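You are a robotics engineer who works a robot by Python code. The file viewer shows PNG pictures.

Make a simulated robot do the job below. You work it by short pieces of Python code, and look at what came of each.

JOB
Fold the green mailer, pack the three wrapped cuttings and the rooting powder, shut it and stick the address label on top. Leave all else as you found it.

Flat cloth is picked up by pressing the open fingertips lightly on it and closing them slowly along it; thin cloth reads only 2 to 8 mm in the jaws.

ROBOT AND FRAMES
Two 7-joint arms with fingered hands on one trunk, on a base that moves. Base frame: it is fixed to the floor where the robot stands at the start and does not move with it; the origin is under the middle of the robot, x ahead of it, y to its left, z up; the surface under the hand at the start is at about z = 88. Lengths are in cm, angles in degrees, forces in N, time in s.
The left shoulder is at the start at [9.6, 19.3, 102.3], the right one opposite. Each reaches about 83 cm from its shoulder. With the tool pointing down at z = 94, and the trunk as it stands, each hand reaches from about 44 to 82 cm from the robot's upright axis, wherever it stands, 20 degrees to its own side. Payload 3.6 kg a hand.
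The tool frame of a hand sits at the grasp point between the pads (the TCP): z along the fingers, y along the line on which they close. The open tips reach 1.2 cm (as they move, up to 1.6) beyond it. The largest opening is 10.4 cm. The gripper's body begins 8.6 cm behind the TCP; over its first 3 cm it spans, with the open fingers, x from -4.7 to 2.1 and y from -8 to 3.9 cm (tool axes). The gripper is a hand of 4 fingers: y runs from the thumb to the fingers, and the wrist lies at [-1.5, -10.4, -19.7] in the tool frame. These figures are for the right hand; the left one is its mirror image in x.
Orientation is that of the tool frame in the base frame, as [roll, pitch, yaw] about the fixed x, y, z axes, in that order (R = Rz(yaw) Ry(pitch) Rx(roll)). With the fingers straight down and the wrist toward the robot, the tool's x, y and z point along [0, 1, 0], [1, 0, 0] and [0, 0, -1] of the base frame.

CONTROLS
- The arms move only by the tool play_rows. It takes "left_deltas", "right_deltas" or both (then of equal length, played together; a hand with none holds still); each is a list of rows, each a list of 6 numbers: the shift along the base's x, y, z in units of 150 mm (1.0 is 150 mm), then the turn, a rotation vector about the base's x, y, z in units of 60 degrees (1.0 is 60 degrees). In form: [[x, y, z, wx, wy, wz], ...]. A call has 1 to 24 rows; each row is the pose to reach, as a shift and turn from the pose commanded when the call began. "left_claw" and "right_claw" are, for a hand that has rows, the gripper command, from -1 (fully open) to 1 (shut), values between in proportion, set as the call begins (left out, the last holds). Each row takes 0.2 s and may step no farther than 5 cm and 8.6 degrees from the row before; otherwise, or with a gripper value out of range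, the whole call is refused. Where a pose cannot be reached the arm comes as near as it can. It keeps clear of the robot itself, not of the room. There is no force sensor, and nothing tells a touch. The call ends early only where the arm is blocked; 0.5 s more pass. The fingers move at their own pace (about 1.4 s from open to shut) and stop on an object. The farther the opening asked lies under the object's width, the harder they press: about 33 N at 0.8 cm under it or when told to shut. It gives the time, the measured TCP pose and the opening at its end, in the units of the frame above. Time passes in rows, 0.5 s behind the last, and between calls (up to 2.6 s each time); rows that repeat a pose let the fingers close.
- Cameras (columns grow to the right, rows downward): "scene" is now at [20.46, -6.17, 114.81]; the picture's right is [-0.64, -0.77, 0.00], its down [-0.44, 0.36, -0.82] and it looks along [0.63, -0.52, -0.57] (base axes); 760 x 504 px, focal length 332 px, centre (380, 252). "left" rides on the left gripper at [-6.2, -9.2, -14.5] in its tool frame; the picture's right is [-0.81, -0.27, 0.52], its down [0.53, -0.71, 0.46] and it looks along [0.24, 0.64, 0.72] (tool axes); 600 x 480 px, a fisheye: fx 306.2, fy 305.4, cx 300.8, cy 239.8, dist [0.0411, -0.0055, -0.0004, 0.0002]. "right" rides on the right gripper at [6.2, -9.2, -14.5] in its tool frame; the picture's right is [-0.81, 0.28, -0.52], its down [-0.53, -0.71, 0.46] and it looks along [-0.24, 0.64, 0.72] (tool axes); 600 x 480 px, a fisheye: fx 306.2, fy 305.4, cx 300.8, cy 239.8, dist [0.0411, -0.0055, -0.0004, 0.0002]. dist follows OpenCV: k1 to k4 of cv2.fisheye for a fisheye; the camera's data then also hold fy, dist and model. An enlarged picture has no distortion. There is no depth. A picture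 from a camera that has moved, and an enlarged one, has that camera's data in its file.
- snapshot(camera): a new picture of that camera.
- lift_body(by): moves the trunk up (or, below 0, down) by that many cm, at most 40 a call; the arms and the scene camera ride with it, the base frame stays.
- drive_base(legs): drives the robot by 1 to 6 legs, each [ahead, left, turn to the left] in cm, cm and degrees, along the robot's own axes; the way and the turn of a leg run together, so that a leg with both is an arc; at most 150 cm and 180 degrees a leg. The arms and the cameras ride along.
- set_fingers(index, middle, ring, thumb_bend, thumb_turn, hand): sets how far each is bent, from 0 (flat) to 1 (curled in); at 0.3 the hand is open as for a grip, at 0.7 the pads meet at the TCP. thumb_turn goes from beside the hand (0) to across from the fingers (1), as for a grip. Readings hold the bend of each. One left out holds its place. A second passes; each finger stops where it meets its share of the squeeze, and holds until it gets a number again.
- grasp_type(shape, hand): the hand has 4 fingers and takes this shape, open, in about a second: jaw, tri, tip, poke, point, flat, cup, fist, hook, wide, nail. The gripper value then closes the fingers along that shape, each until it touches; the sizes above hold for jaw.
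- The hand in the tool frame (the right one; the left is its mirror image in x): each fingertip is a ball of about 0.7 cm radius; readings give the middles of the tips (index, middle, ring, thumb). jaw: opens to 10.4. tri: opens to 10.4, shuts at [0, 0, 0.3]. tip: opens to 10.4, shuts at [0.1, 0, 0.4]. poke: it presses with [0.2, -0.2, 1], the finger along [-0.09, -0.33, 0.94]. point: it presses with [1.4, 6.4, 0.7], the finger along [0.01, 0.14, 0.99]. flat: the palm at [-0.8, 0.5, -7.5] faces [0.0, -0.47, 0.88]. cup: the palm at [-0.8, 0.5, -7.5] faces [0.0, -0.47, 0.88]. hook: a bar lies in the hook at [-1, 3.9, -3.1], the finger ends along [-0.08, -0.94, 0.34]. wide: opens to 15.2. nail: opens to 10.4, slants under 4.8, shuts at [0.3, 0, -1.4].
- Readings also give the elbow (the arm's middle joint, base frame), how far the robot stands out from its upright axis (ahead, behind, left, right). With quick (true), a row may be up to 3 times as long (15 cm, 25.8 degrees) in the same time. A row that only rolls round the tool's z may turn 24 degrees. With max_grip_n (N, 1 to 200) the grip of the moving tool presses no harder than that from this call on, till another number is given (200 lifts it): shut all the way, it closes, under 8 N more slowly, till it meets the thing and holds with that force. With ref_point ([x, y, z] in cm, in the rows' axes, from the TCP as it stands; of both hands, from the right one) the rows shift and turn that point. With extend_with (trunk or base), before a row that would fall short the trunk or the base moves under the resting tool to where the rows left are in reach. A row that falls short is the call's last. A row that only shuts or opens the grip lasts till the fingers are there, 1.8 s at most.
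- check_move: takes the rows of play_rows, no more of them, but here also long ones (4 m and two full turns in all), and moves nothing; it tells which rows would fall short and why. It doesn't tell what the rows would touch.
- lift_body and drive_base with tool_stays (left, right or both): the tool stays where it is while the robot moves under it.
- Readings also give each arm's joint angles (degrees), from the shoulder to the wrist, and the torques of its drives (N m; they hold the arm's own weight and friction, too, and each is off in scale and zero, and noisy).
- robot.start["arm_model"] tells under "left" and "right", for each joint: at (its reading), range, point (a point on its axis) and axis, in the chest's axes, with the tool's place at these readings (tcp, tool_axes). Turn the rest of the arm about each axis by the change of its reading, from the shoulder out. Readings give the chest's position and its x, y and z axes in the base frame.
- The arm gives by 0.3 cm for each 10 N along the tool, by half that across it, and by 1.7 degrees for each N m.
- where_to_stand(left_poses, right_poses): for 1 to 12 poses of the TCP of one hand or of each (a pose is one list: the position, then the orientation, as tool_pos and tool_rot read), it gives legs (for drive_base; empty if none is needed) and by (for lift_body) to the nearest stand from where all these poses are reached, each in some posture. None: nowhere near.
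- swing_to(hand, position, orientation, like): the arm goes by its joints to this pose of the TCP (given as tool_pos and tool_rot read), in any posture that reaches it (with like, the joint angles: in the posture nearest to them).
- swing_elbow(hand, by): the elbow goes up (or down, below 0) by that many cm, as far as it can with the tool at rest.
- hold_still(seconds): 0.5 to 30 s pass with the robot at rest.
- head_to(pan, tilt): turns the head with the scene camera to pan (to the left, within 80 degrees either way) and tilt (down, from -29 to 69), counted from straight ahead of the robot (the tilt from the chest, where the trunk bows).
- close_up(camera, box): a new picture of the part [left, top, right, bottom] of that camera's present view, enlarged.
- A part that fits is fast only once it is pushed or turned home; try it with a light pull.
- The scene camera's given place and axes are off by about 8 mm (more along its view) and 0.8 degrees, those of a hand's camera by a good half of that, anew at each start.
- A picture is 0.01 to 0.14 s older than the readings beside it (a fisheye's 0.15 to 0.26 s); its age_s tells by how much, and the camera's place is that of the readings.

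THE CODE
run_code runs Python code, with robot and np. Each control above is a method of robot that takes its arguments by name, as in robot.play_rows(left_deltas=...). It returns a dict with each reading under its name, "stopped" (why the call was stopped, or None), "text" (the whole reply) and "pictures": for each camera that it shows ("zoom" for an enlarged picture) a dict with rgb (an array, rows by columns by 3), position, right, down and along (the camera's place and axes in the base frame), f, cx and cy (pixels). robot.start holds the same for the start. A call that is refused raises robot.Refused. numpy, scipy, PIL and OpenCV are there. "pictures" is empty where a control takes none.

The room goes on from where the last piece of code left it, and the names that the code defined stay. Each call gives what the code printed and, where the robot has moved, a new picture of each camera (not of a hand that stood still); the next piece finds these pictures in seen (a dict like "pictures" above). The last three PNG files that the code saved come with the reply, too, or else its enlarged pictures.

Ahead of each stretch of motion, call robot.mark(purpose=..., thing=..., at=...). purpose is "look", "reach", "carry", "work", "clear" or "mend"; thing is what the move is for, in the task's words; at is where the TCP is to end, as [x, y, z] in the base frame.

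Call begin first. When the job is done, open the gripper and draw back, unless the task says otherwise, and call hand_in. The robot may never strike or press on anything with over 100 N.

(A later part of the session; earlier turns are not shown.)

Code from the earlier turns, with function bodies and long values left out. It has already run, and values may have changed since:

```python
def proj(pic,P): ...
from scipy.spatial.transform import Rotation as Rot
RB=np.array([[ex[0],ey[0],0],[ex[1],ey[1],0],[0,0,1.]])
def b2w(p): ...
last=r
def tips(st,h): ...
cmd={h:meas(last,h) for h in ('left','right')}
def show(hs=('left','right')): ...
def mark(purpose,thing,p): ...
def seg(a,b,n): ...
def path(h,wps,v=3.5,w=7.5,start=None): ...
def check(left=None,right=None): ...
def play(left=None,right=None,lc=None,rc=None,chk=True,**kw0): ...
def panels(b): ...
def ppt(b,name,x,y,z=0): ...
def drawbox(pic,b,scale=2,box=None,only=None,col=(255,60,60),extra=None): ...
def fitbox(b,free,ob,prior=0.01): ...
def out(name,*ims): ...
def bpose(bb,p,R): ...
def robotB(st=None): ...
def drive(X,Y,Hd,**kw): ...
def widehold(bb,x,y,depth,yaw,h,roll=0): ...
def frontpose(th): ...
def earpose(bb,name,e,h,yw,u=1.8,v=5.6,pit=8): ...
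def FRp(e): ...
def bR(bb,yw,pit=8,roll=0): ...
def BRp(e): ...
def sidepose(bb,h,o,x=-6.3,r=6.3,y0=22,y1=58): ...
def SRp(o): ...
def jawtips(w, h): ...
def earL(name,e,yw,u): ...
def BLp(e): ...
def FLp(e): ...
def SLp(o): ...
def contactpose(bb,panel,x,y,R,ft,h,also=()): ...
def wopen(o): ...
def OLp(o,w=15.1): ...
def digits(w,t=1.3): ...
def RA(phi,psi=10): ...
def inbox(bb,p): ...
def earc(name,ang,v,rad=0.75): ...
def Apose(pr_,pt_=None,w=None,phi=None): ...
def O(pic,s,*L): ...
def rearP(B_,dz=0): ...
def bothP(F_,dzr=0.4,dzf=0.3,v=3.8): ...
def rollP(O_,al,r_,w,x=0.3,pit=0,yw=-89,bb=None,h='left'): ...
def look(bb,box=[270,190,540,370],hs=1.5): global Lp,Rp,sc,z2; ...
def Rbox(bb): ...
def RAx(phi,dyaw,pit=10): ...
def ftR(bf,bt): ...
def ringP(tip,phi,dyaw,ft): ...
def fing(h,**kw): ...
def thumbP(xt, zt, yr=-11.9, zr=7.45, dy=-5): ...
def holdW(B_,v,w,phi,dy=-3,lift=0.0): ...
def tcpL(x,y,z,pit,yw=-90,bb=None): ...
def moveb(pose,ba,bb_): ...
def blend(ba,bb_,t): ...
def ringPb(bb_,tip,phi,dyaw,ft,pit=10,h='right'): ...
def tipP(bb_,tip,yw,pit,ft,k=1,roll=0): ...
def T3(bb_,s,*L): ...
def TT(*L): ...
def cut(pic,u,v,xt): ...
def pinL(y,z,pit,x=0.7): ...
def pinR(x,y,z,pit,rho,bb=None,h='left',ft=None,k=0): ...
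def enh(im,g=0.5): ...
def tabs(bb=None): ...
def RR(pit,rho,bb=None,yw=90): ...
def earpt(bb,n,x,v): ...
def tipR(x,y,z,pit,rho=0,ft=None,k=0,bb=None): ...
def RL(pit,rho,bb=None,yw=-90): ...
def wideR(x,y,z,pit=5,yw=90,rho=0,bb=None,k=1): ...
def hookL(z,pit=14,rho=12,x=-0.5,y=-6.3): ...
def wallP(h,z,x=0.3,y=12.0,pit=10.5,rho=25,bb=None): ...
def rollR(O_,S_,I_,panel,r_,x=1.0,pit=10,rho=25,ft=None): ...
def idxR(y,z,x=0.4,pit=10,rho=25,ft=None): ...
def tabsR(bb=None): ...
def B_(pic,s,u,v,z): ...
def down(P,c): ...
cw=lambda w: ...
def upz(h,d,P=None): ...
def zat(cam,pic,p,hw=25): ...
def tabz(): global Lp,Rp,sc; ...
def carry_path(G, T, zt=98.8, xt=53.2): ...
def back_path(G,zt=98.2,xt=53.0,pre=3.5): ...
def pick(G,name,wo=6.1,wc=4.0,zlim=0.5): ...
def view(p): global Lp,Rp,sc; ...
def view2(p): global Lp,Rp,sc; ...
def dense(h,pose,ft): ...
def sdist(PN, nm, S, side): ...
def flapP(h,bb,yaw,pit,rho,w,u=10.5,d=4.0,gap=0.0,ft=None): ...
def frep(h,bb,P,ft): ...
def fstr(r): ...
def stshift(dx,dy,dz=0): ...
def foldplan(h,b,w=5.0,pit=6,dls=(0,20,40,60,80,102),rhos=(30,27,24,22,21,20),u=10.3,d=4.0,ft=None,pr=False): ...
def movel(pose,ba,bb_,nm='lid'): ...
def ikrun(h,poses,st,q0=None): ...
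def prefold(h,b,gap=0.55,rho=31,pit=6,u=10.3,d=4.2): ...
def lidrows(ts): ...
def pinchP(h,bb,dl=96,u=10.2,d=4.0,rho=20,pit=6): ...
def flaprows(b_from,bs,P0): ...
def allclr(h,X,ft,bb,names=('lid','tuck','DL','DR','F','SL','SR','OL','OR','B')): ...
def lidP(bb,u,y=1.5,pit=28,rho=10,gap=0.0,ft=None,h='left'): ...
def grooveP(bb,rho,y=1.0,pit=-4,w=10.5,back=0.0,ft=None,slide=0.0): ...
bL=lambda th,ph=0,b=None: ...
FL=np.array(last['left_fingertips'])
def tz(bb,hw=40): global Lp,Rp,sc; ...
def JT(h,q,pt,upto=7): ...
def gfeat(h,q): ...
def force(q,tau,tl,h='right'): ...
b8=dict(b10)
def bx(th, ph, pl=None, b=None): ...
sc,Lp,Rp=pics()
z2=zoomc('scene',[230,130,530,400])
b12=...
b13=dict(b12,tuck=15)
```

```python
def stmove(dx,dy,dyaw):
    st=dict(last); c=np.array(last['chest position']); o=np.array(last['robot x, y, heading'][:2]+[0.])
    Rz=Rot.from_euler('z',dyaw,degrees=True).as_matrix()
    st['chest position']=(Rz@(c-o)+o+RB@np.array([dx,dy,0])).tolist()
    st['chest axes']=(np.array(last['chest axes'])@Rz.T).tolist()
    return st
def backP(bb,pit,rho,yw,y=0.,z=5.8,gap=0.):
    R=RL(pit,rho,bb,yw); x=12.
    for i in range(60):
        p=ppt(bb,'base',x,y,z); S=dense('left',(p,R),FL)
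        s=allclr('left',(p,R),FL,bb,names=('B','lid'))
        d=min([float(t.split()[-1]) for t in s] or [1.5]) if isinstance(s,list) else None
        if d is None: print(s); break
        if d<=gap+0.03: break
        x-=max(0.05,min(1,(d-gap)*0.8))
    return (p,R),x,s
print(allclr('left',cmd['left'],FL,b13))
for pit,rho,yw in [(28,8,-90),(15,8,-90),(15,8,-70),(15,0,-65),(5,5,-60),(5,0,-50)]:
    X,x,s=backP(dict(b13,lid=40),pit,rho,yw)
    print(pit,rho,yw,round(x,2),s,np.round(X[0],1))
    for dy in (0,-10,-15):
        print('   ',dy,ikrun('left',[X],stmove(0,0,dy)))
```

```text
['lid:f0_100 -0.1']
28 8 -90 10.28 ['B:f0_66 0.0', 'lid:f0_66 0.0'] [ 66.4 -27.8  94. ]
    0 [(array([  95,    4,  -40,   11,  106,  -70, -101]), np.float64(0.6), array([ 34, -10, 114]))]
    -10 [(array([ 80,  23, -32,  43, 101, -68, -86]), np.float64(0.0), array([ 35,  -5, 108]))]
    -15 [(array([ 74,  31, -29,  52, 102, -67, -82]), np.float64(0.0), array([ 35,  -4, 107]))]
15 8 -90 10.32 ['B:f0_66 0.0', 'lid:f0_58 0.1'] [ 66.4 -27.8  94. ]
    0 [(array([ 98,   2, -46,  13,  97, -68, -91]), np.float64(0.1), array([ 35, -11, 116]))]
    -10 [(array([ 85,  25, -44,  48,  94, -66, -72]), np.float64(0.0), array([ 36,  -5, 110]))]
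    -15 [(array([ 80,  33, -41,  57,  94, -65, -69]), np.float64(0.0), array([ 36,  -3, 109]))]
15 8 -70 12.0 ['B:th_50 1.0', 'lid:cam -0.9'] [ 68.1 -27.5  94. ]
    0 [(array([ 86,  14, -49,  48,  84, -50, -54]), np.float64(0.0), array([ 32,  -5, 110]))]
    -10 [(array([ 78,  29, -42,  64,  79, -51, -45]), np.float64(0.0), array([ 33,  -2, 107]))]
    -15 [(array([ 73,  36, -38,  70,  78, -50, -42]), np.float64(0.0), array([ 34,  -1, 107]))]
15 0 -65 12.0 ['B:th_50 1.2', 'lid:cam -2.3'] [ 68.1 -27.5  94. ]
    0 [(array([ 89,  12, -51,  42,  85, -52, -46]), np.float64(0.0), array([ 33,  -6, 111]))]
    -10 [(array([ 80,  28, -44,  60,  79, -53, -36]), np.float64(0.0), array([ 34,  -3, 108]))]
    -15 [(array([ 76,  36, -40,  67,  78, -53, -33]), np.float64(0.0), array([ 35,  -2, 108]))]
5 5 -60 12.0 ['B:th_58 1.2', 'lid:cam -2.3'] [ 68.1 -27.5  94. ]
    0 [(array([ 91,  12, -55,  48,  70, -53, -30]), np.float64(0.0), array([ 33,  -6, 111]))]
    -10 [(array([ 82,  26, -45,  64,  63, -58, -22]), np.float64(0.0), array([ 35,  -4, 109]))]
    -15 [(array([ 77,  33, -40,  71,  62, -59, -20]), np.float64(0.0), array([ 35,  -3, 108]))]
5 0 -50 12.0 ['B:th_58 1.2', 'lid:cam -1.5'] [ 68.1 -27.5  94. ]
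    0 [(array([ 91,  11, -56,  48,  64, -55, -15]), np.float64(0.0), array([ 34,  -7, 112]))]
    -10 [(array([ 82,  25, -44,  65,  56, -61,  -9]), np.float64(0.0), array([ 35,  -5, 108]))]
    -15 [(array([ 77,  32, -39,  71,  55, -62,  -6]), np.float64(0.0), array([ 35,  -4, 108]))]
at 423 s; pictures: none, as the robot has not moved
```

```python
FR0=np.array([[0.57,5.97,0.14],[-1.11,5.93,0.37],[-2.91,6.04,0.],[-0.01,-6.01,0.1]])
def bq(th,ph,b=None):
    b=dict(b or b13); b['lid']=th+(90-b['B']); b['tuck']=ph; return b
def tkc(bb,p):
    T=panels(bb)['tuck'][0]; return (np.linalg.inv(T)@np.r_[p,1])[:3]
print([np.round(tkc(b13,p),2) for p in tips(last,'right')])
def faceP(bb,rho,r,y=1.,pit=-9,press=0.,ft=FR0):
    # middle tip at tuck coordinate r, lowest of middle/ring on the outer face
    R=RR(pit,rho,bb); T=panels(bb)['tuck'][0]; Rt_=T[:3,:3]
    loc=(ft-ft[1])@R.T@Rt_      # tips relative to middle, tuck axes; outer side is -z
    low=max(loc[1,2],loc[2,2])
    pm=T@np.r_[r,y,-0.85+press-low,1]
    return pm[:3]-R@ft[1],R
plan=[(54,15,42,6.5),(50,40,42,6.7),(46,60,48,6.7),(44,80,58,6.6),(46,95,65,6.5),(52,106,62,6.4),(58,109,52,6.3),(62,108,45,6.2),(67,104,42,6.2)]
for pit in (-9,5):
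  Ps=[faceP(bq(t,p),rh,r,pit=pit) for t,p,rh,r in plan]
  for (t,p,rh,r),X in zip(plan,Ps):
    bb=bq(t,p); print(t,p,rh,np.round(X[0],1),[np.round(tkc(bb,X[0]+X[1]@f),1).tolist() for f in FR0],allclr('right',X,FR0,bb))
  for dy in (0,-10,-15):
    print(dy); 
    for o in ikrun('right',Ps,stmove(0,0,dy)): print('   ',o)
```

```text
[array([7.09, 0.86, 0.79]), array([ 6.4 ,  1.29, -0.69]), array([ 5.87,  1.44, -2.44]), array([  9.27, -10.29,  -0.32])]
54 15 42 [ 45.4 -35.9 108.4] [[7.5, 1.1, 0.5], [6.5, 1.0, -0.9], [6.0, 1.2, -2.6], [8.9, -10.8, -0.8]] ['tuck:f0_100 -0.2']
50 40 42 [ 45.1 -36.  107. ] [[8.1, 1.1, 0.1], [6.7, 1.0, -0.8], [5.6, 1.2, -2.3], [8.9, -10.8, -1.7]] ['tuck:f1_100 -0.1']
46 60 48 [ 45.9 -35.9 105.7] [[8.2, 1.1, -0.1], [6.7, 1.0, -0.8], [5.4, 1.2, -2.1], [8.8, -10.8, -2.1]] ['tuck:f1_100 -0.1']
44 80 58 [ 47.  -35.7 103.8] [[8.2, 1.1, -0.4], [6.6, 1.0, -0.8], [5.1, 1.2, -1.9], [8.5, -10.8, -2.4]] ['tuck:f1_100 -0.1']
46 95 65 [ 47.8 -35.6 101.7] [[8.2, 1.1, -0.7], [6.5, 1.0, -0.8], [4.8, 1.2, -1.6], [8.1, -10.8, -2.7]] ['tuck:f1_100 -0.1']
52 106 62 [ 48.3 -35.5  99.5] [[8.0, 1.1, -1.2], [6.4, 1.0, -0.8], [4.6, 1.2, -1.0], [7.3, -10.8, -3.1]] ['tuck:f1_100 -0.1']
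58 109 52 [ 47.8 -35.6  98.2] [[7.7, 1.1, -2.2], [6.3, 1.0, -1.3], [4.5, 1.2, -0.8], [6.4, -10.8, -3.7]] ['tuck:f2_100 -0.1', 'F:f0_100 0.4']
62 108 45 [ 47.4 -35.6  97.5] [[7.4, 1.1, -2.7], [6.2, 1.0, -1.6], [4.5, 1.2, -0.8], [5.9, -10.8, -4.0]] ['tuck:f2_100 -0.1', 'F:f0_100 0.2']
67 104 42 [ 46.8 -35.7  96.4] [[7.4, 1.1, -2.9], [6.2, 1.0, -1.7], [4.6, 1.2, -0.9], [5.7, -10.8, -4.1]] ['tuck:f2_100 -0.1', 'F:f1_100 -0.5']
0
    (array([110,  55, -79, 132,  67, -56, -26]), np.float64(0.0), array([ 24, -72, 121]))
    (array([106,  55, -78, 132,  64, -55, -26]), np.float64(0.0), array([ 24, -72, 120]))
    (array([100,  56, -77, 135,  52, -53, -24]), np.float64(0.0), array([ 23, -73, 118]))
    (array([ 89,  57, -76, 136,  31, -48, -21]), np.float64(0.0), array([ 22, -73, 115]))
    (array([ 79,  56, -74, 135,  15, -43, -19]), np.float64(0.0), array([ 21, -73, 111]))
    (array([ 78,  55, -75, 132,  17, -42, -21]), np.float64(0.0), array([ 21, -72, 111]))
    (array([ 83,  54, -76, 129,  34, -45, -26]), np.float64(0.0), array([ 22, -72, 112]))
    (array([ 86,  52, -76, 127,  45, -48, -29]), np.float64(0.0), array([ 23, -71, 113]))
    (array([ 85,  52, -75, 126,  48, -49, -30]), np.float64(0.0), array([ 23, -71, 112]))
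-10
    (array([110,  41, -80, 124,  69, -54, -31]), np.float64(0.0), array([ 22, -71, 121]))
    (array([107,  41, -79, 125,  66, -55, -31]), np.float64(0.0), array([ 22, -72, 119]))
    (array([101,  42, -78, 127,  55, -52, -30]), np.float64(0.0), array([ 22, -72, 117]))
    (array([ 91,  43, -77, 129,  36, -47, -29]), np.float64(0.0), array([ 20, -72, 113]))
    (array([ 81,  43, -75, 127,  22, -42, -29]), np.float64(0.0), array([ 18, -72, 109]))
    (array([ 80,  41, -76, 124,  25, -41, -31]), np.float64(0.0), array([ 19, -71, 109]))
    (array([ 85,  40, -77, 122,  39, -46, -34]), np.float64(0.0), array([ 20, -71, 110]))
    (array([ 87,  39, -76, 119,  49, -49, -37]), np.float64(0.0), array([ 21, -70, 111]))
    (array([ 87,  38, -76, 118,  52, -51, -38]), np.float64(0.0), array([ 21, -70, 111]))
-15
    (array([110,  34, -80, 120,  70, -54, -34]), np.float64(0.0), array([ 21, -71, 121]))
    (array([107,  34, -79, 121,  67, -54, -34]), np.float64(0.0), array([ 21, -71, 119]))
    (array([101,  35, -79, 123,  57, -52, -33]), np.float64(0.0), array([ 20, -71, 117]))
    (array([ 91,  36, -77, 125,  39, -47, -33]), np.float64(0.0), array([ 19, -71, 112]))
    (array([ 82,  36, -76, 124,  25, -41, -33]), np.float64(0.0), array([ 17, -71, 109]))
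    (array([ 81,  35, -76, 120,  28, -41, -35]), np.float64(0.0), array([ 17, -70, 108]))
    (array([ 86,  33, -77, 118,  42, -46, -39]), np.float64(0.0), array([ 19, -70, 110]))
    (array([ 88,  32, -77, 115,  51, -50, -41]), np.float64(0.0), array([ 20, -70, 110]))
    (array([ 87,  32, -77, 114,  54, -51, -42]), np.float64(0.0), array([ 20, -69, 110]))
54 15 42 [ 46.4 -35.9 107.3] [[7.5, 1.0, 0.5], [6.5, 1.0, -0.9], [6.0, 1.1, -2.6], [6.3, -10.9, 0.5]] ['tuck:f0_100 -0.2']
50 40 42 [ 46.1 -36.  105.9] [[8.1, 1.0, 0.1], [6.7, 1.0, -0.8], [5.6, 1.1, -2.3], [7.0, -10.9, 0.5]] ['tuck:f1_100 -0.1']
46 60 48 [ 46.9 -35.8 104.7] [[8.2, 1.0, -0.2], [6.7, 1.0, -0.8], [5.4, 1.1, -2.1], [7.2, -10.9, 0.4]] ['tuck:f1_100 -0.1']
44 80 58 [ 48.2 -35.6 103.1] [[8.2, 1.0, -0.4], [6.6, 1.0, -0.8], [5.1, 1.1, -1.9], [7.3, -10.9, 0.3]] ['tuck:f1_100 -0.1']
46 95 65 [ 49.1 -35.5 101.1] [[8.2, 1.0, -0.7], [6.5, 1.0, -0.8], [4.8, 1.1, -1.7], [7.4, -10.9, 0.2]] ['tuck:f1_100 -0.1']
52 106 62 [ 49.6 -35.4  98.8] [[8.0, 1.0, -1.3], [6.4, 1.0, -0.8], [4.6, 1.1, -1.0], [7.6, -10.9, -0.2]] ['tuck:f1_100 -0.1', 'DR:th_100 0.6']
58 109 52 [ 49.  -35.5  97.3] [[7.7, 1.0, -2.2], [6.3, 1.0, -1.3], [4.5, 1.1, -0.9], [7.6, -10.9, -1.0]] ['tuck:f2_100 -0.1', 'DR:th_100 1.0', 'F:f0_100 0.4', 'SR:th_100 0.2', 'OR:th_100 0.8']
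62 108 45 [ 48.4 -35.6  96.5] [[7.4, 1.0, -2.7], [6.2, 1.0, -1.6], [4.5, 1.1, -0.8], [7.5, -10.9, -1.6]] ['tuck:f2_100 -0.1', 'F:th_100 -0.6', 'SR:th_100 0.2', 'OR:th_100 0.6']
67 104 42 [ 47.8 -35.7  95.3] [[7.4, 1.0, -2.9], [6.2, 1.0, -1.7], [4.6, 1.1, -0.8], [7.5, -10.9, -1.8]] ['tuck:f2_100 -0.1', 'F:f1_100 -0.5', 'SR:th_100 1.2', 'OR:th_100 0.8']
0
    (array([102,  60, -76, 125,  86, -40, -51]), np.float64(0.0), array([ 22, -74, 119]))
    (array([ 99,  60, -75, 125,  83, -39, -51]), np.float64(0.0), array([ 21, -74, 118]))
    (array([ 94,  61, -74, 127,  75, -34, -51]), np.float64(0.0), array([ 21, -74, 117]))
    (array([ 84,  61, -72, 127,  58, -26, -50]), np.float64(0.0), array([ 20, -74, 114]))
    (array([ 74,  60, -68, 125,  46, -20, -50]), np.float64(0.0), array([ 19, -74, 111]))
    (array([ 75,  58, -71, 122,  50, -19, -53]), np.float64(0.0), array([ 19, -74, 111]))
    (array([ 80,  57, -73, 120,  64, -26, -57]), np.float64(0.0), array([ 20, -73, 112]))
    (array([ 82,  56, -73, 118,  73, -31, -59]), np.float64(0.0), array([ 21, -73, 112]))
    (array([ 81,  56, -73, 117,  75, -32, -60]), np.float64(0.0), array([ 21, -73, 112]))
-10
    (array([100,  45, -74, 117,  87, -44, -56]), np.float64(0.0), array([ 20, -73, 117]))
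    (array([ 98,  45, -73, 118,  85, -44, -56]), np.float64(0.0), array([ 20, -73, 116]))
    (array([ 93,  46, -73, 119,  78, -39, -58]), np.float64(0.0), array([ 19, -73, 115]))
    (array([ 86,  46, -72, 119,  66, -30, -61]), np.float64(0.0), array([ 18, -73, 112]))
    (array([ 79,  46, -72, 117,  58, -23, -64]), np.float64(0.0), array([ 17, -73, 109]))
    (array([ 79,  44, -73, 114,  62, -23, -67]), np.float64(0.0), array([ 17, -72, 109]))
    (array([ 82,  43, -74, 112,  72, -30, -68]), np.float64(0.0), array([ 19, -72, 110]))
    (array([ 83,  41, -73, 110,  77, -36, -67]), np.float64(0.0), array([ 19, -71, 110]))
    (array([ 82,  41, -73, 109,  79, -38, -67]), np.float64(0.0), array([ 19, -71, 110]))
-15
    (array([100,  37, -73, 113,  88, -46, -59]), np.float64(0.0), array([ 20, -72, 116]))
    (array([ 97,  38, -72, 113,  86, -46, -60]), np.float64(0.0), array([ 19, -72, 115]))
    (array([ 93,  38, -72, 115,  80, -41, -62]), np.float64(0.0), array([ 18, -72, 114]))
    (array([ 86,  39, -72, 115,  70, -32, -66]), np.float64(0.0), array([ 17, -72, 111]))
    (array([ 81,  39, -72, 113,  64, -24, -71]), np.float64(0.0), array([ 16, -72, 109]))
    (array([ 80,  37, -74, 110,  68, -25, -74]), np.float64(0.0), array([ 16, -71, 108]))
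    (array([ 83,  36, -74, 108,  75, -32, -73]), np.float64(0.0), array([ 17, -71, 109]))
    (array([ 84,  34, -73, 106,  80, -38, -71]), np.float64(0.0), array([ 18, -70, 109]))
    (array([ 83,  34, -73, 105,  81, -40, -71]), np.float64(0.0), array([ 18, -70, 109]))
at 423 s; pictures: none, as the robot has not moved
```

```python
from scipy.optimize import minimize
def tip2(x,th,ph,r=7.3):
    t=np.radians(th);A=np.radians(th+ph)
    return np.array([x+8.17-15.35*np.sin(t)-r*np.sin(A),7.8+15.35*np.cos(t)+r*np.cos(A)])
def sim2(pl,u0,press,mu=0.35,mt=0.3,kn=15,kt=8,wall=False,kc=1.15):
    s=np.array([0,pl[0][0],pl[0][1]],float); N=0;Fd=3;Ls=0
    for i in range(len(pl)-1):
      for f in np.linspace(0.1,1,10):
        th,ph=(1-f)*np.array(pl[i][:2])+f*np.array(pl[i+1][:2]); pr=(1-f)*press[i]+f*press[i+1]
        T=tip2(0,th,ph); t=np.radians(th)
        Lc=np.array([8.17-u0*np.sin(t),7.8+u0*np.cos(t)])-pr*np.array([np.cos(t),np.sin(t)])
        x0=s[0]
        for it in range(6):
          def pen(v):
            if wall: return v[0]+pr
            t=np.radians(v[1]); return -((Lc-np.array([v[0]+8.17,7.8]))@np.array([np.cos(t),np.sin(t)]))
          def E(v):
            d=tip2(*v)-T
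            fr=mt*(Fd+1.5+(0 if wall else N*np.sin(np.radians(v[1]))))+(0 if wall else mu*N*np.sin(np.radians(v[1])))
            return 0.5*kc*(v[1]**2+v[2]**2)*np.pi/180+0.5*kt*d@d+0.5*kn*max(0,pen(v))**2+fr*np.sqrt((v[0]-x0)**2+1e-4)
          v=minimize(E,s,method='Nelder-Mead',options=dict(xatol=1e-3,fatol=1e-5)).x
          N=0.5*N+0.5*kn*max(0,pen(v)); F=-kt*(tip2(*v)-T); Fd=max(0,-F[1])
        s=v
      t=np.radians(s[1]); u=(Lc-np.array([s[0]+8.17,7.8]))@np.array([-np.sin(t),np.cos(t)])
      print('  plan',pl[i+1][:2],'got',s.round(1),'N %.1f u %.1f'%(N,u),'F',F.round(1))
print('lid u1.2'); sim2(plan[:6],1.2,[0,.3,.4,.5,.6,.8])
print('lid u2'); sim2(plan[:6],2,[0,.3,.4,.5,.6,.8])
print('wall'); sim2(plan[:6],0,[0,.4,.6,.8,1,1.2],wall=True,kn=12)
```

```text
lid u1.2
  plan (50, 40) got [-0.  53.2 26.6] N 3.2 u 1.2 F [ 3.6 -4.9]
  plan (46, 60) got [ 0.1 50.1 43. ] N 5.4 u 1.3 F [ 7.5 -6.4]
  plan (44, 80) got [ 0.2 47.6 62.8] N 8.3 u 1.4 F [10.2 -6.8]
  plan (46, 95) got [ 0.3 48.8 77.6] N 10.9 u 1.4 F [12.  -6.3]
  plan (52, 106) got [ 0.4 53.8 88.1] N 14.5 u 1.5 F [13.7 -5.1]
lid u2
  plan (50, 40) got [-0.  53.4 26.2] N 2.5 u 2.0 F [ 3.7 -4.9]
  plan (46, 60) got [ 0.2 50.8 41.3] N 5.1 u 2.2 F [ 7.7 -6.2]
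  plan (44, 80) got [ 0.3 48.4 61. ] N 8.5 u 2.3 F [10.6 -6.5]
  plan (46, 95) got [ 0.4 49.6 75.9] N 11.3 u 2.4 F [12.5 -5.8]
  plan (52, 106) got [ 0.5 54.6 86.4] N 15.0 u 2.4 F [14.1 -4.2]
wall
  plan (50, 40) got [-0.1 52.7 27.8] N 3.8 u -0.0 F [ 3.5 -5. ]
  plan (46, 60) got [-0.1 49.2 45.3] N 6.4 u -0.0 F [ 7.2 -6.6]
  plan (44, 80) got [-0.  46.4 65.5] N 9.2 u 0.0 F [ 9.7 -7.2]
  plan (46, 95) got [-0.  47.4 80.7] N 11.6 u 0.0 F [11.5 -7.2]
  plan (52, 106) got [-0.1 52.3 91.8] N 13.8 u -0.0 F [13.2 -6.5]
at 423 s; pictures: none, as the robot has not moved
```

```python
def lidc(bb,p):
    T=panels(bb)['lid'][0]; return (np.linalg.inv(T)@np.r_[p,1])[:3]
print([np.round(lidc(b13,p),2) for p in tips(last,'left')])
def hingeP(bb,u,press=0.,pit=22,rho=8,y=1.0):
    R=RL(pit,rho,bb); T=panels(bb)['lid'][0]
    return (T@np.r_[u,y,-0.85+press,1])[:3]-R@FL[0],R
for pit in (28,22):
    X=hingeP(b13,1.6,0,pit)
    print(np.round(X[0],2),allclr('left',X,FL,b13),allclr('left',X,FL,bq(42,80)),ikrun('left',[X],last))
    check(left=path('left',[X]))
```

```text
[array([ 6.23,  0.41, -0.87]), array([ 5.13,  0.37, -2.11]), array([ 4.08,  0.09, -3.55]), array([ 5.83,  0.74, -1.61])]
[ 63.85 -26.76  98.03] ['lid:f0_100 -0.1', 'B:f0_100 1.1'] ['lid:f0_100 -0.4', 'B:f0_100 1.1'] [(array([ 86,  15, -38,  44, 101, -69, -81]), np.float64(0.0), array([ 32,  -4, 110]))]
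[ 63.85 -26.8   98.07] ['lid:f0_100 -0.1', 'B:f0_100 1.1'] ['lid:f0_100 -0.4', 'B:f0_100 1.1'] [(array([ 88,  16, -43,  47,  98, -68, -75]), np.float64(0.0), array([ 33,  -3, 111]))]
at 423 s; pictures: scene
```

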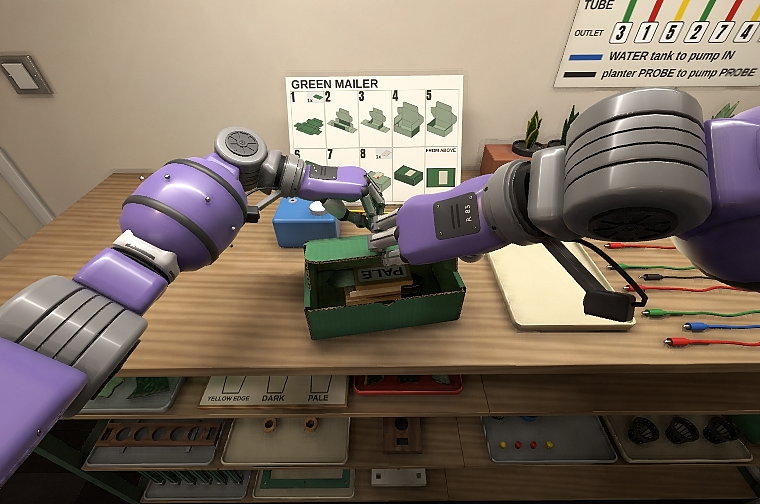

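```python
XL=[hingeP(b13,5.2,-0.25,28),hingeP(b13,2.2,-0.2,28),hingeP(b13,1.6,0.25,28)]
mark('work','lid of the green mailer (brace it at the hinge)',XL[-1][0])
play(left=path('left',XL,v=1.6))
show(); print([np.round(lidc(b13,p),2) for p in tips(last,'left')])
look(b13,[230,130,530,400])
```

```text
left tcp [ 63.74 -26.95  98.08] dev [ 0.04 -0.17  0.26] rot dev [-0.39 -0.06 -0.1 ] w 0.01 bend [0.71, 0.72, 0.71, 0.74, 1.0]
   tips [[63.2, -27.4, 97.7], [64.8, -27.0, 98.1], [66.5, -26.9, 98.6], [63.9, -26.9, 98.1]]
   q [85.8, 15.6, -39.5, 44.8, 102.3, -68.8, -81.0] tau [15.83, 0.94, 2.09, 3.88, -0.09, -0.35, -0.07] elbow [ 32.15  -3.32 109.85]
right tcp [ 45.11 -35.5  108.16] dev [-0.11  0.05  0.24] rot dev [ 0.56 -0.35 -0.13] w 10.22 bend [0.35, 0.3, 0.3, 0.34, 0.97]
   tips [[45.1, -30.3, 107.0], [46.1, -29.5, 108.0], [47.3, -29.3, 109.5], [45.2, -41.5, 108.7]]
   q [111.2, 53.2, -81.4, 133.0, 61.8, -56.5, -18.6] tau [11.16, -0.18, 6.27, -0.59, -0.13, 0.11, 0.0] elbow [ 25.37 -71.83 121.67]
[array([ 1.74,  0.83, -0.82]), array([ 0.65,  0.97, -2.05]), array([-0.41,  0.88, -3.51]), array([ 1.38,  1.24, -1.54])]
at 425 s; pictures: scene, left, a.png, b.png
```

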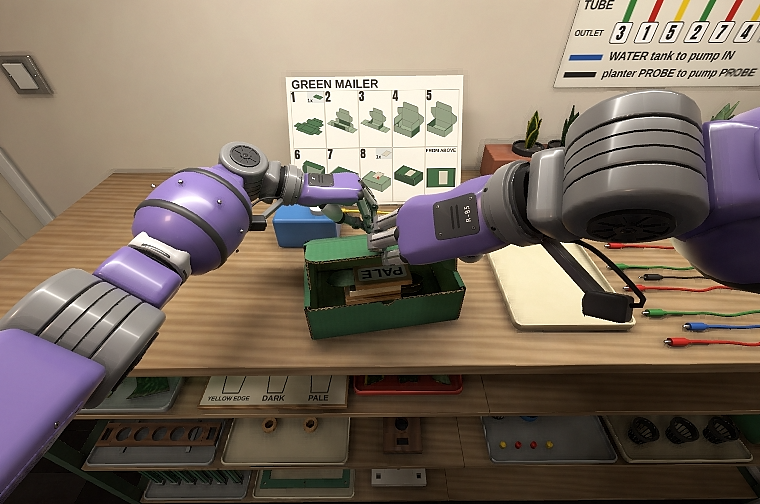

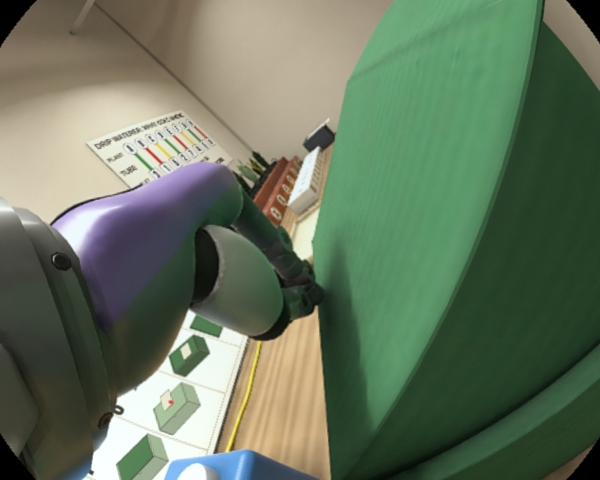

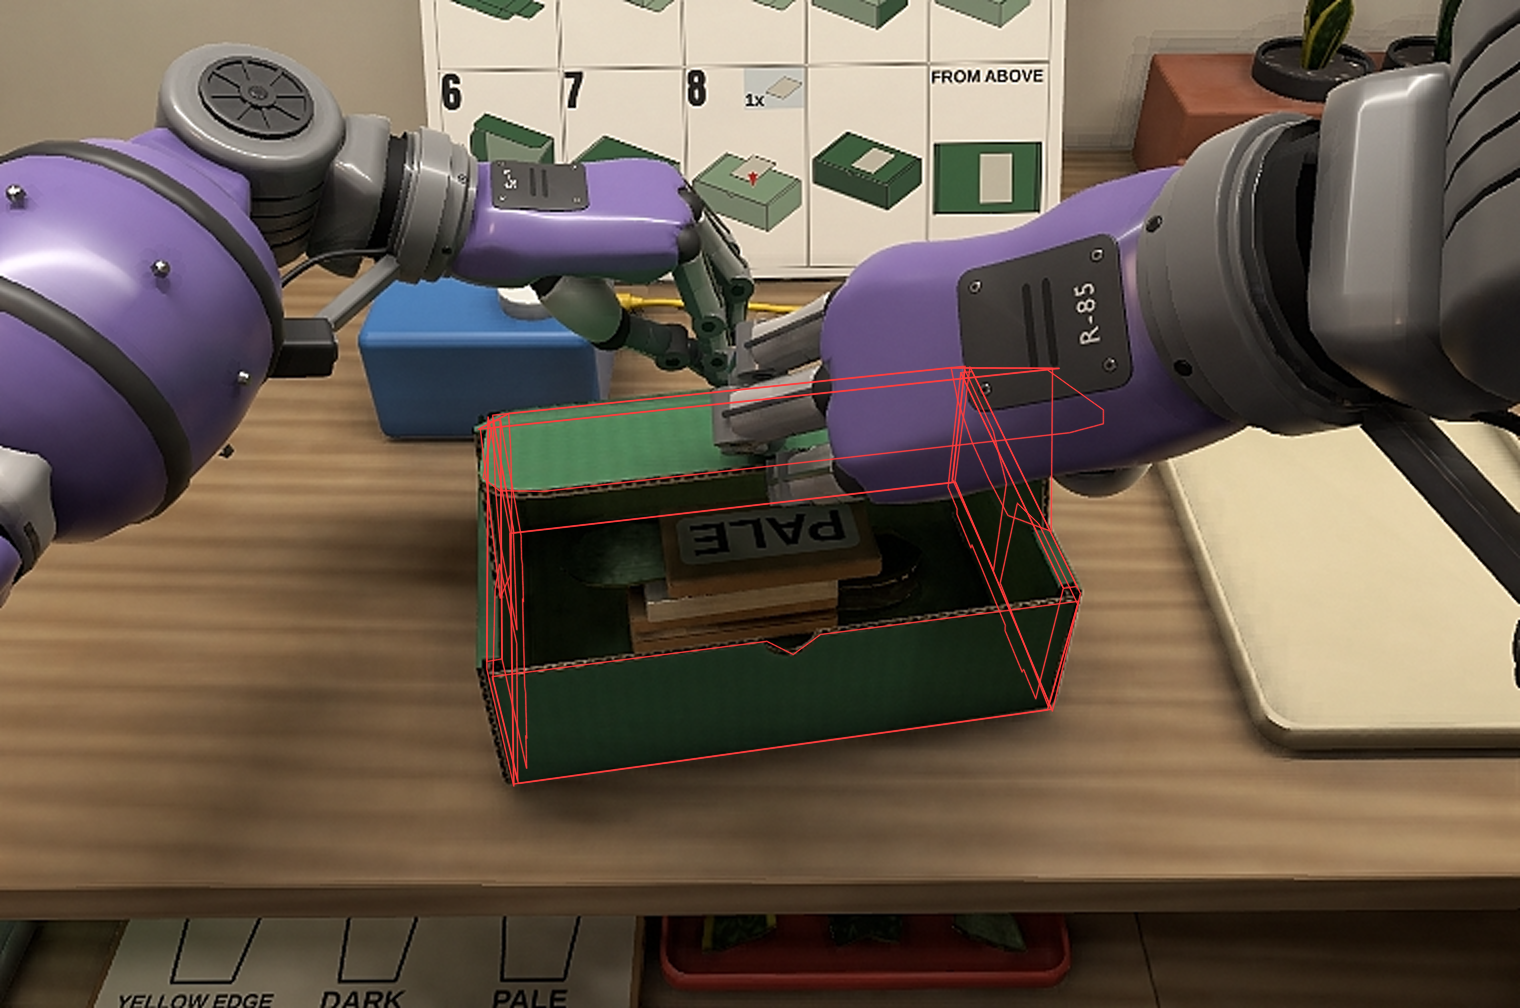

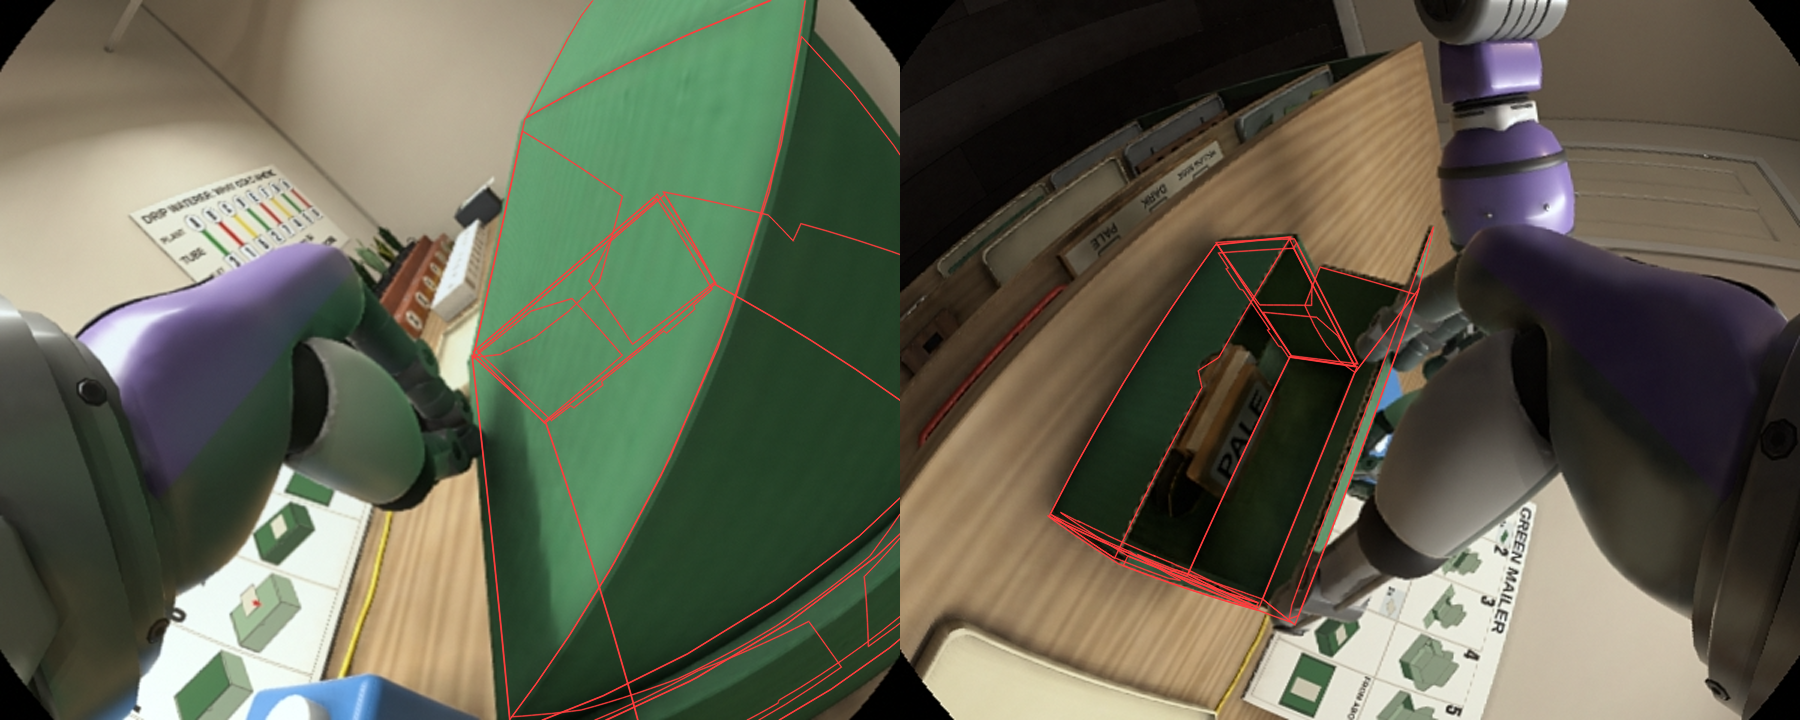

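```python
XR=[faceP(bq(51,35),40,6.4,1.3,press=.2),faceP(bq(47,58),44,6.2,1.3,press=.3),faceP(bq(45,76),53,6.1,1.3,press=.4)]
pr=path('right',XR,v=0.7,w=3)
XL=hingeP(bq(48,70),1.6,0.55,28)
pl=seg(cmd['left'],XL,len(pr))
print(len(pr),[np.round(x[0],1) for x in XR],np.round(XL[0],2))
mark('work','tuck flap of the green mailer',XR[-1][0])
play(left=pl,right=pr)
show()
b14=bq(47,70)
print([np.round(tkc(b14,p),2) for p in tips(last,'right')]); print(last['right_fingertips'])
print(force(last['right_joint angles'],last['right_joint torques'],np.array([-0.5,5.9,0.4])))
look(b14,[230,130,530,400])
```

```text
8 [array([ 45.3, -35.7, 107. ]), array([ 46.2, -35.5, 105.6]), array([ 47.2, -35.4, 104. ])] [ 63.65 -26.79  97.69]
left tcp [ 63.96 -26.78  98.45] dev [0.31 0.01 0.76] rot dev [-0.52 -0.49  0.37] w 0.01 bend [0.71, 0.71, 0.71, 0.74, 1.0]
   tips [[63.5, -27.3, 98.1], [65.0, -26.9, 98.4], [66.7, -26.7, 99.0], [64.2, -26.7, 98.5]]
   q [86.2, 15.6, -39.3, 44.9, 102.2, -68.5, -80.8] tau [10.75, -1.65, -0.99, 2.74, -0.27, -2.35, 0.05] elbow [ 32.06  -3.59 109.81]
right tcp [ 46.7  -35.29 104.31] dev [-0.5   0.06  0.3 ] rot dev [ 0.7  -0.19  0.94] w 10.31 bend [0.34, 0.29, 0.3, 0.34, 0.97]
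   tips [[46.4, -30.1, 103.0], [47.6, -29.2, 104.6], [48.1, -29.0, 106.1], [47.1, -41.3, 104.8]]
   q [101.6, 56.1, -85.1, 134.3, 40.1, -45.7, -18.9] tau [11.12, 0.88, 6.96, -3.01, -1.1, -0.37, 0.06] elbow [ 23.34 -72.68 117.9 ]
[array([ 7.63,  0.79, -0.  ]), array([ 5.72,  1.52, -0.78]), array([ 4.49,  1.62, -1.91]), array([  7.77, -10.33,  -2.02])]
[[0.75, 5.26, 0.43], [-1.31, 6.0, 0.48], [-2.91, 6.04, 0.0], [-0.01, -6.01, 0.1]]
(array([11. ,  4.2, -5.9]), array([-0.6,  0.1, -0.3, -4. , -0.7, -1. ,  0. ]))
at 427 s; pictures: scene, right, left, a.png, b.png
```

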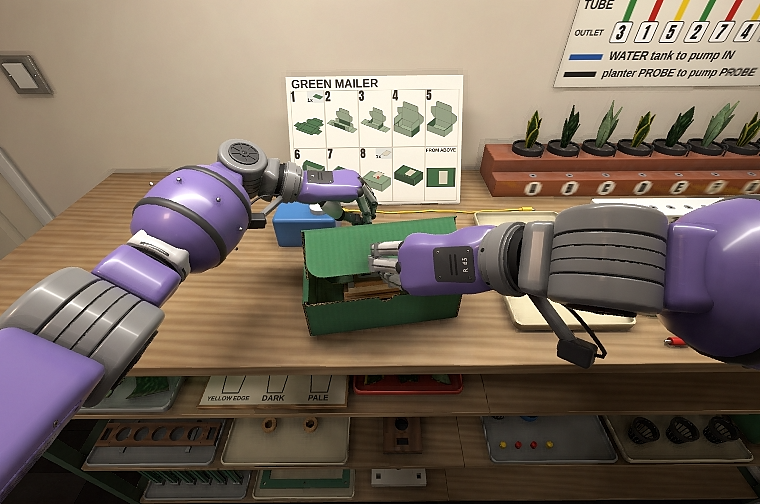

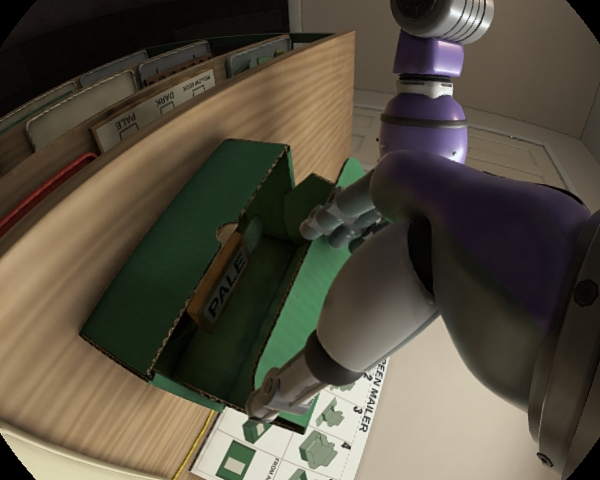

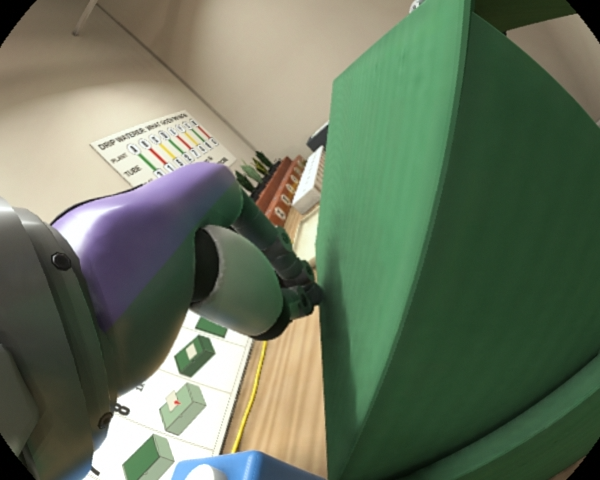

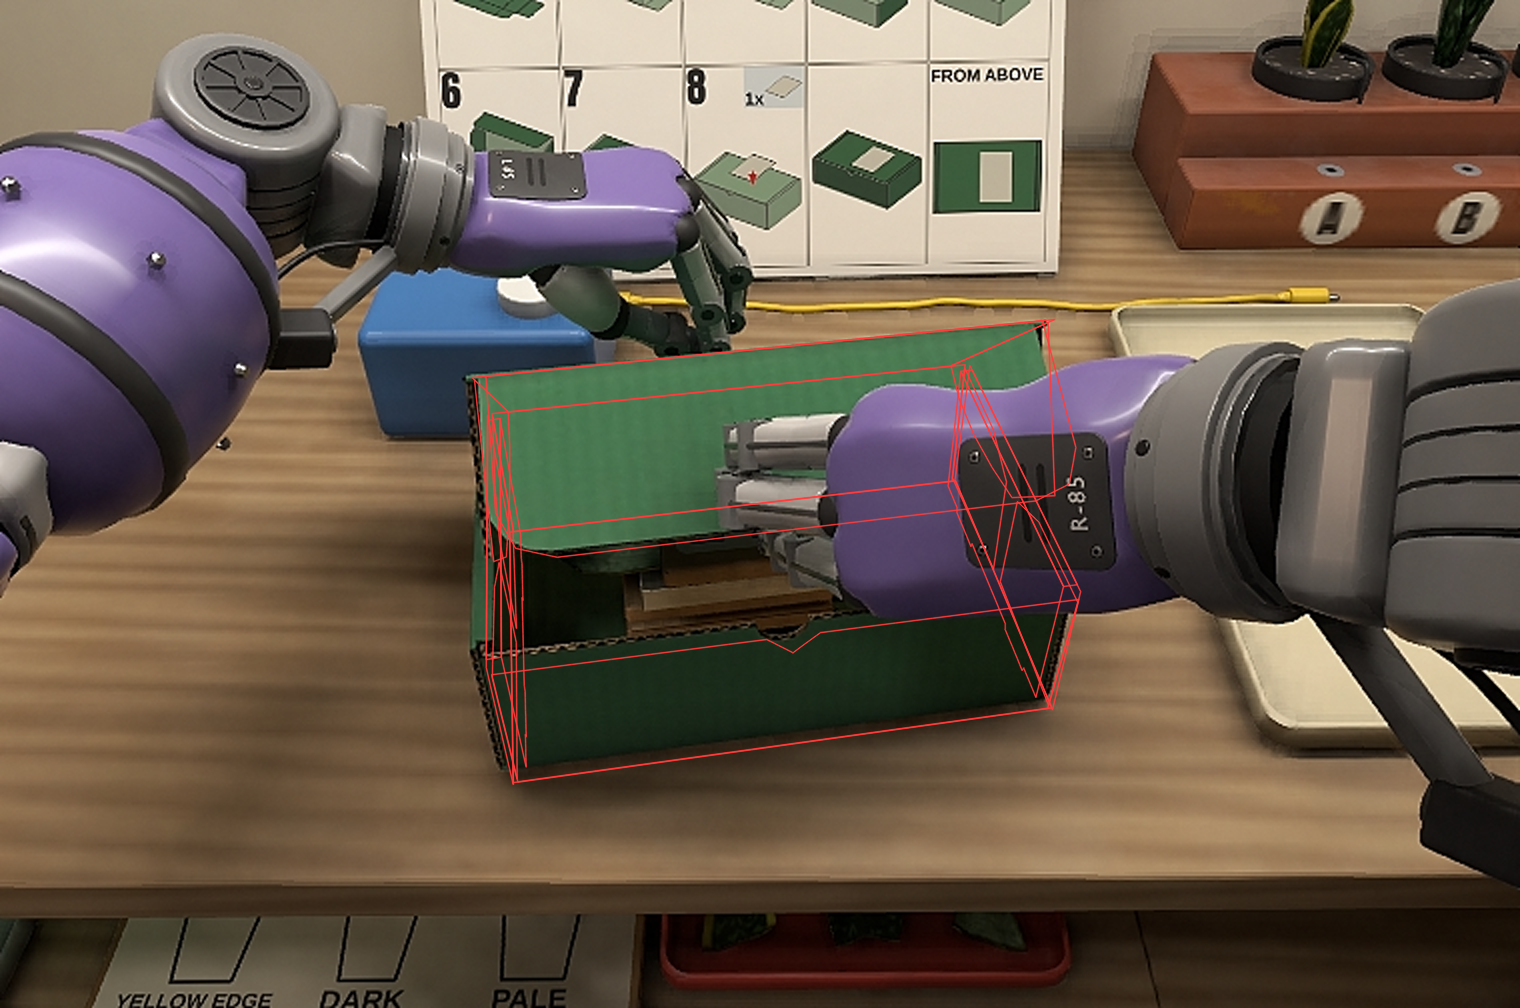

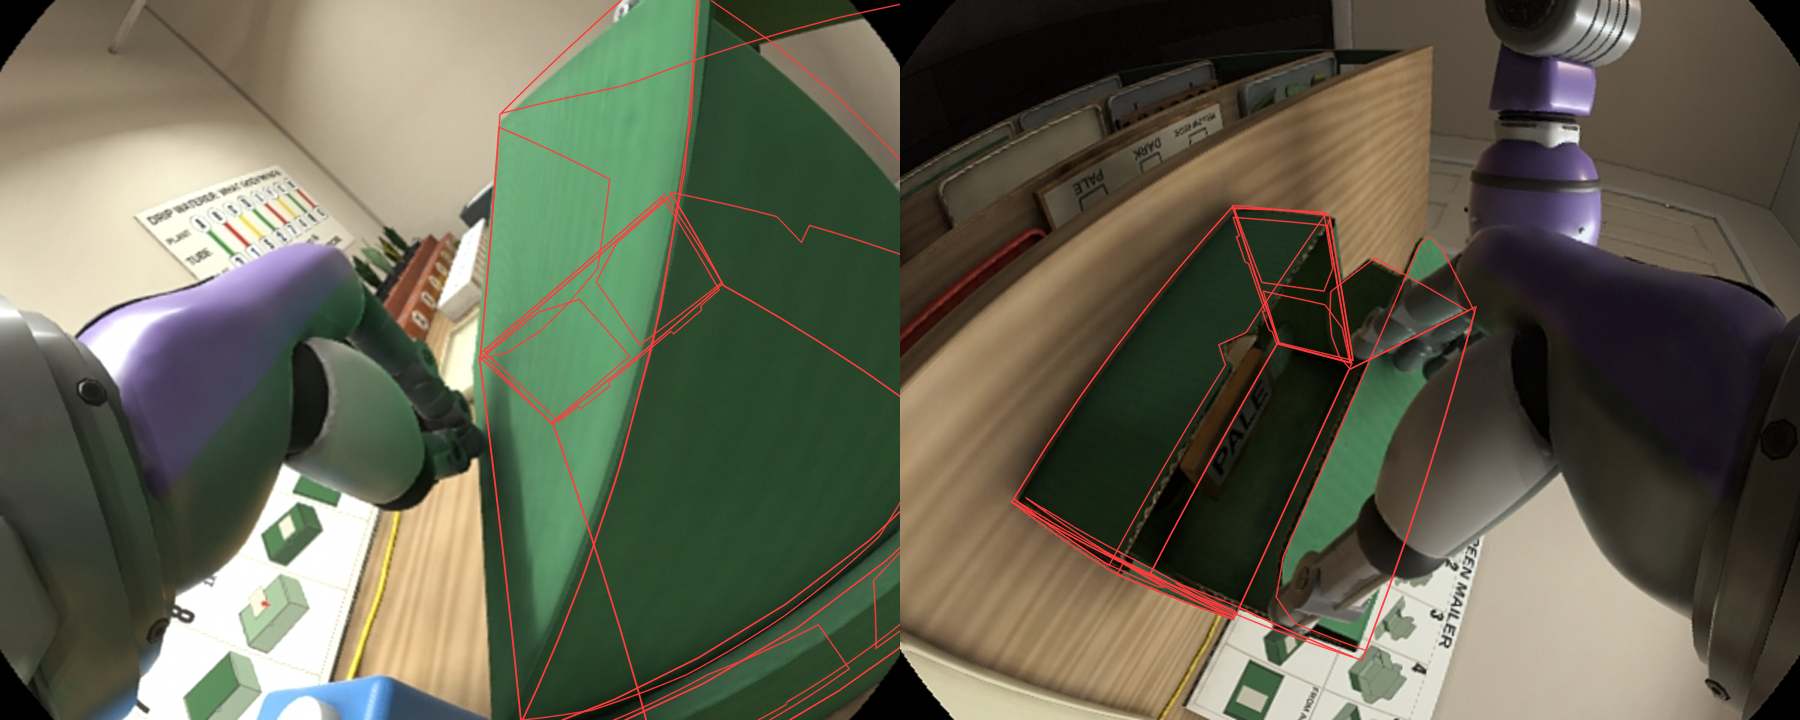

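```python
ob=O(z2,2,('F',-7.8,12,483,655),('F',-6.7,0,783,638),('base',-7.9,12.2,506,768),('base',-7.9,-12.2,1048,697),('lid',15.35,11.2,472,379),('lid',15.35,-11.2,1043,322),('tuck',7.3,8.7,550,551))+O(Rp,1.5,('F',-7.8,-12,228,570),('base',-7.9,-12.2,122,501),('base',-7.9,12.2,340,210),('F',-7.8,12,433,219))+O(Lp,1.5,('lid',0,11.2,512,722),('lid',15.35,-11.2,501,118))
b15=fitbox(b14,['x','y','z','yaw','tilt','lid','tuck','F'],ob)
b15b=fitbox(b14,['x','y','yaw','lid','tuck','F'],ob)
print([np.round(ppt(b15,'base',x,0),2) for x in (-7.9,7.9)])
out('a.png',drawbox(z2,b15,2))
out('b.png',drawbox(Lp,b15,1.5),drawbox(Rp,b15,1.5))
print([np.round(lidc(b15,p),2) for p in tips(last,'left')]);print([np.round(tkc(b15,p),2) for p in tips(last,'right')])
```

```text
{'x': 56.25, 'y': -29.24, 'z': 88.47, 'yaw': 8.7, 'tilt': -2.12, 'lid': 52.05, 'tuck': 63.87, 'F': 88.39} res [0.7 1.3 1.3 0.8 1.  1.4 0.  1.6 3.  2.8 1.9 5.8 0.1]
{'x': 56.54, 'y': -29.16, 'yaw': 9.05, 'lid': 50.26, 'tuck': 62.25, 'F': 91.79} res [1.  1.  2.2 1.3 1.2 1.2 0.1 3.9 3.6 4.4 4.2 7.1 0.3]
[array([ 48.44, -30.43,  88.76]), array([ 64.05, -28.04,  88.17])]
[array([ 2.17,  0.85, -0.89]), array([ 1.22,  1.01, -2.24]), array([ 0.32,  0.94, -3.8 ]), array([ 1.85,  1.26, -1.71])]
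[array([7.67, 0.61, 0.4 ]), array([ 5.83,  1.35, -0.55]), array([ 4.72,  1.45, -1.79]), array([  7.95, -10.51,  -1.58])]
at 427 s; pictures: a.png, b.png
```

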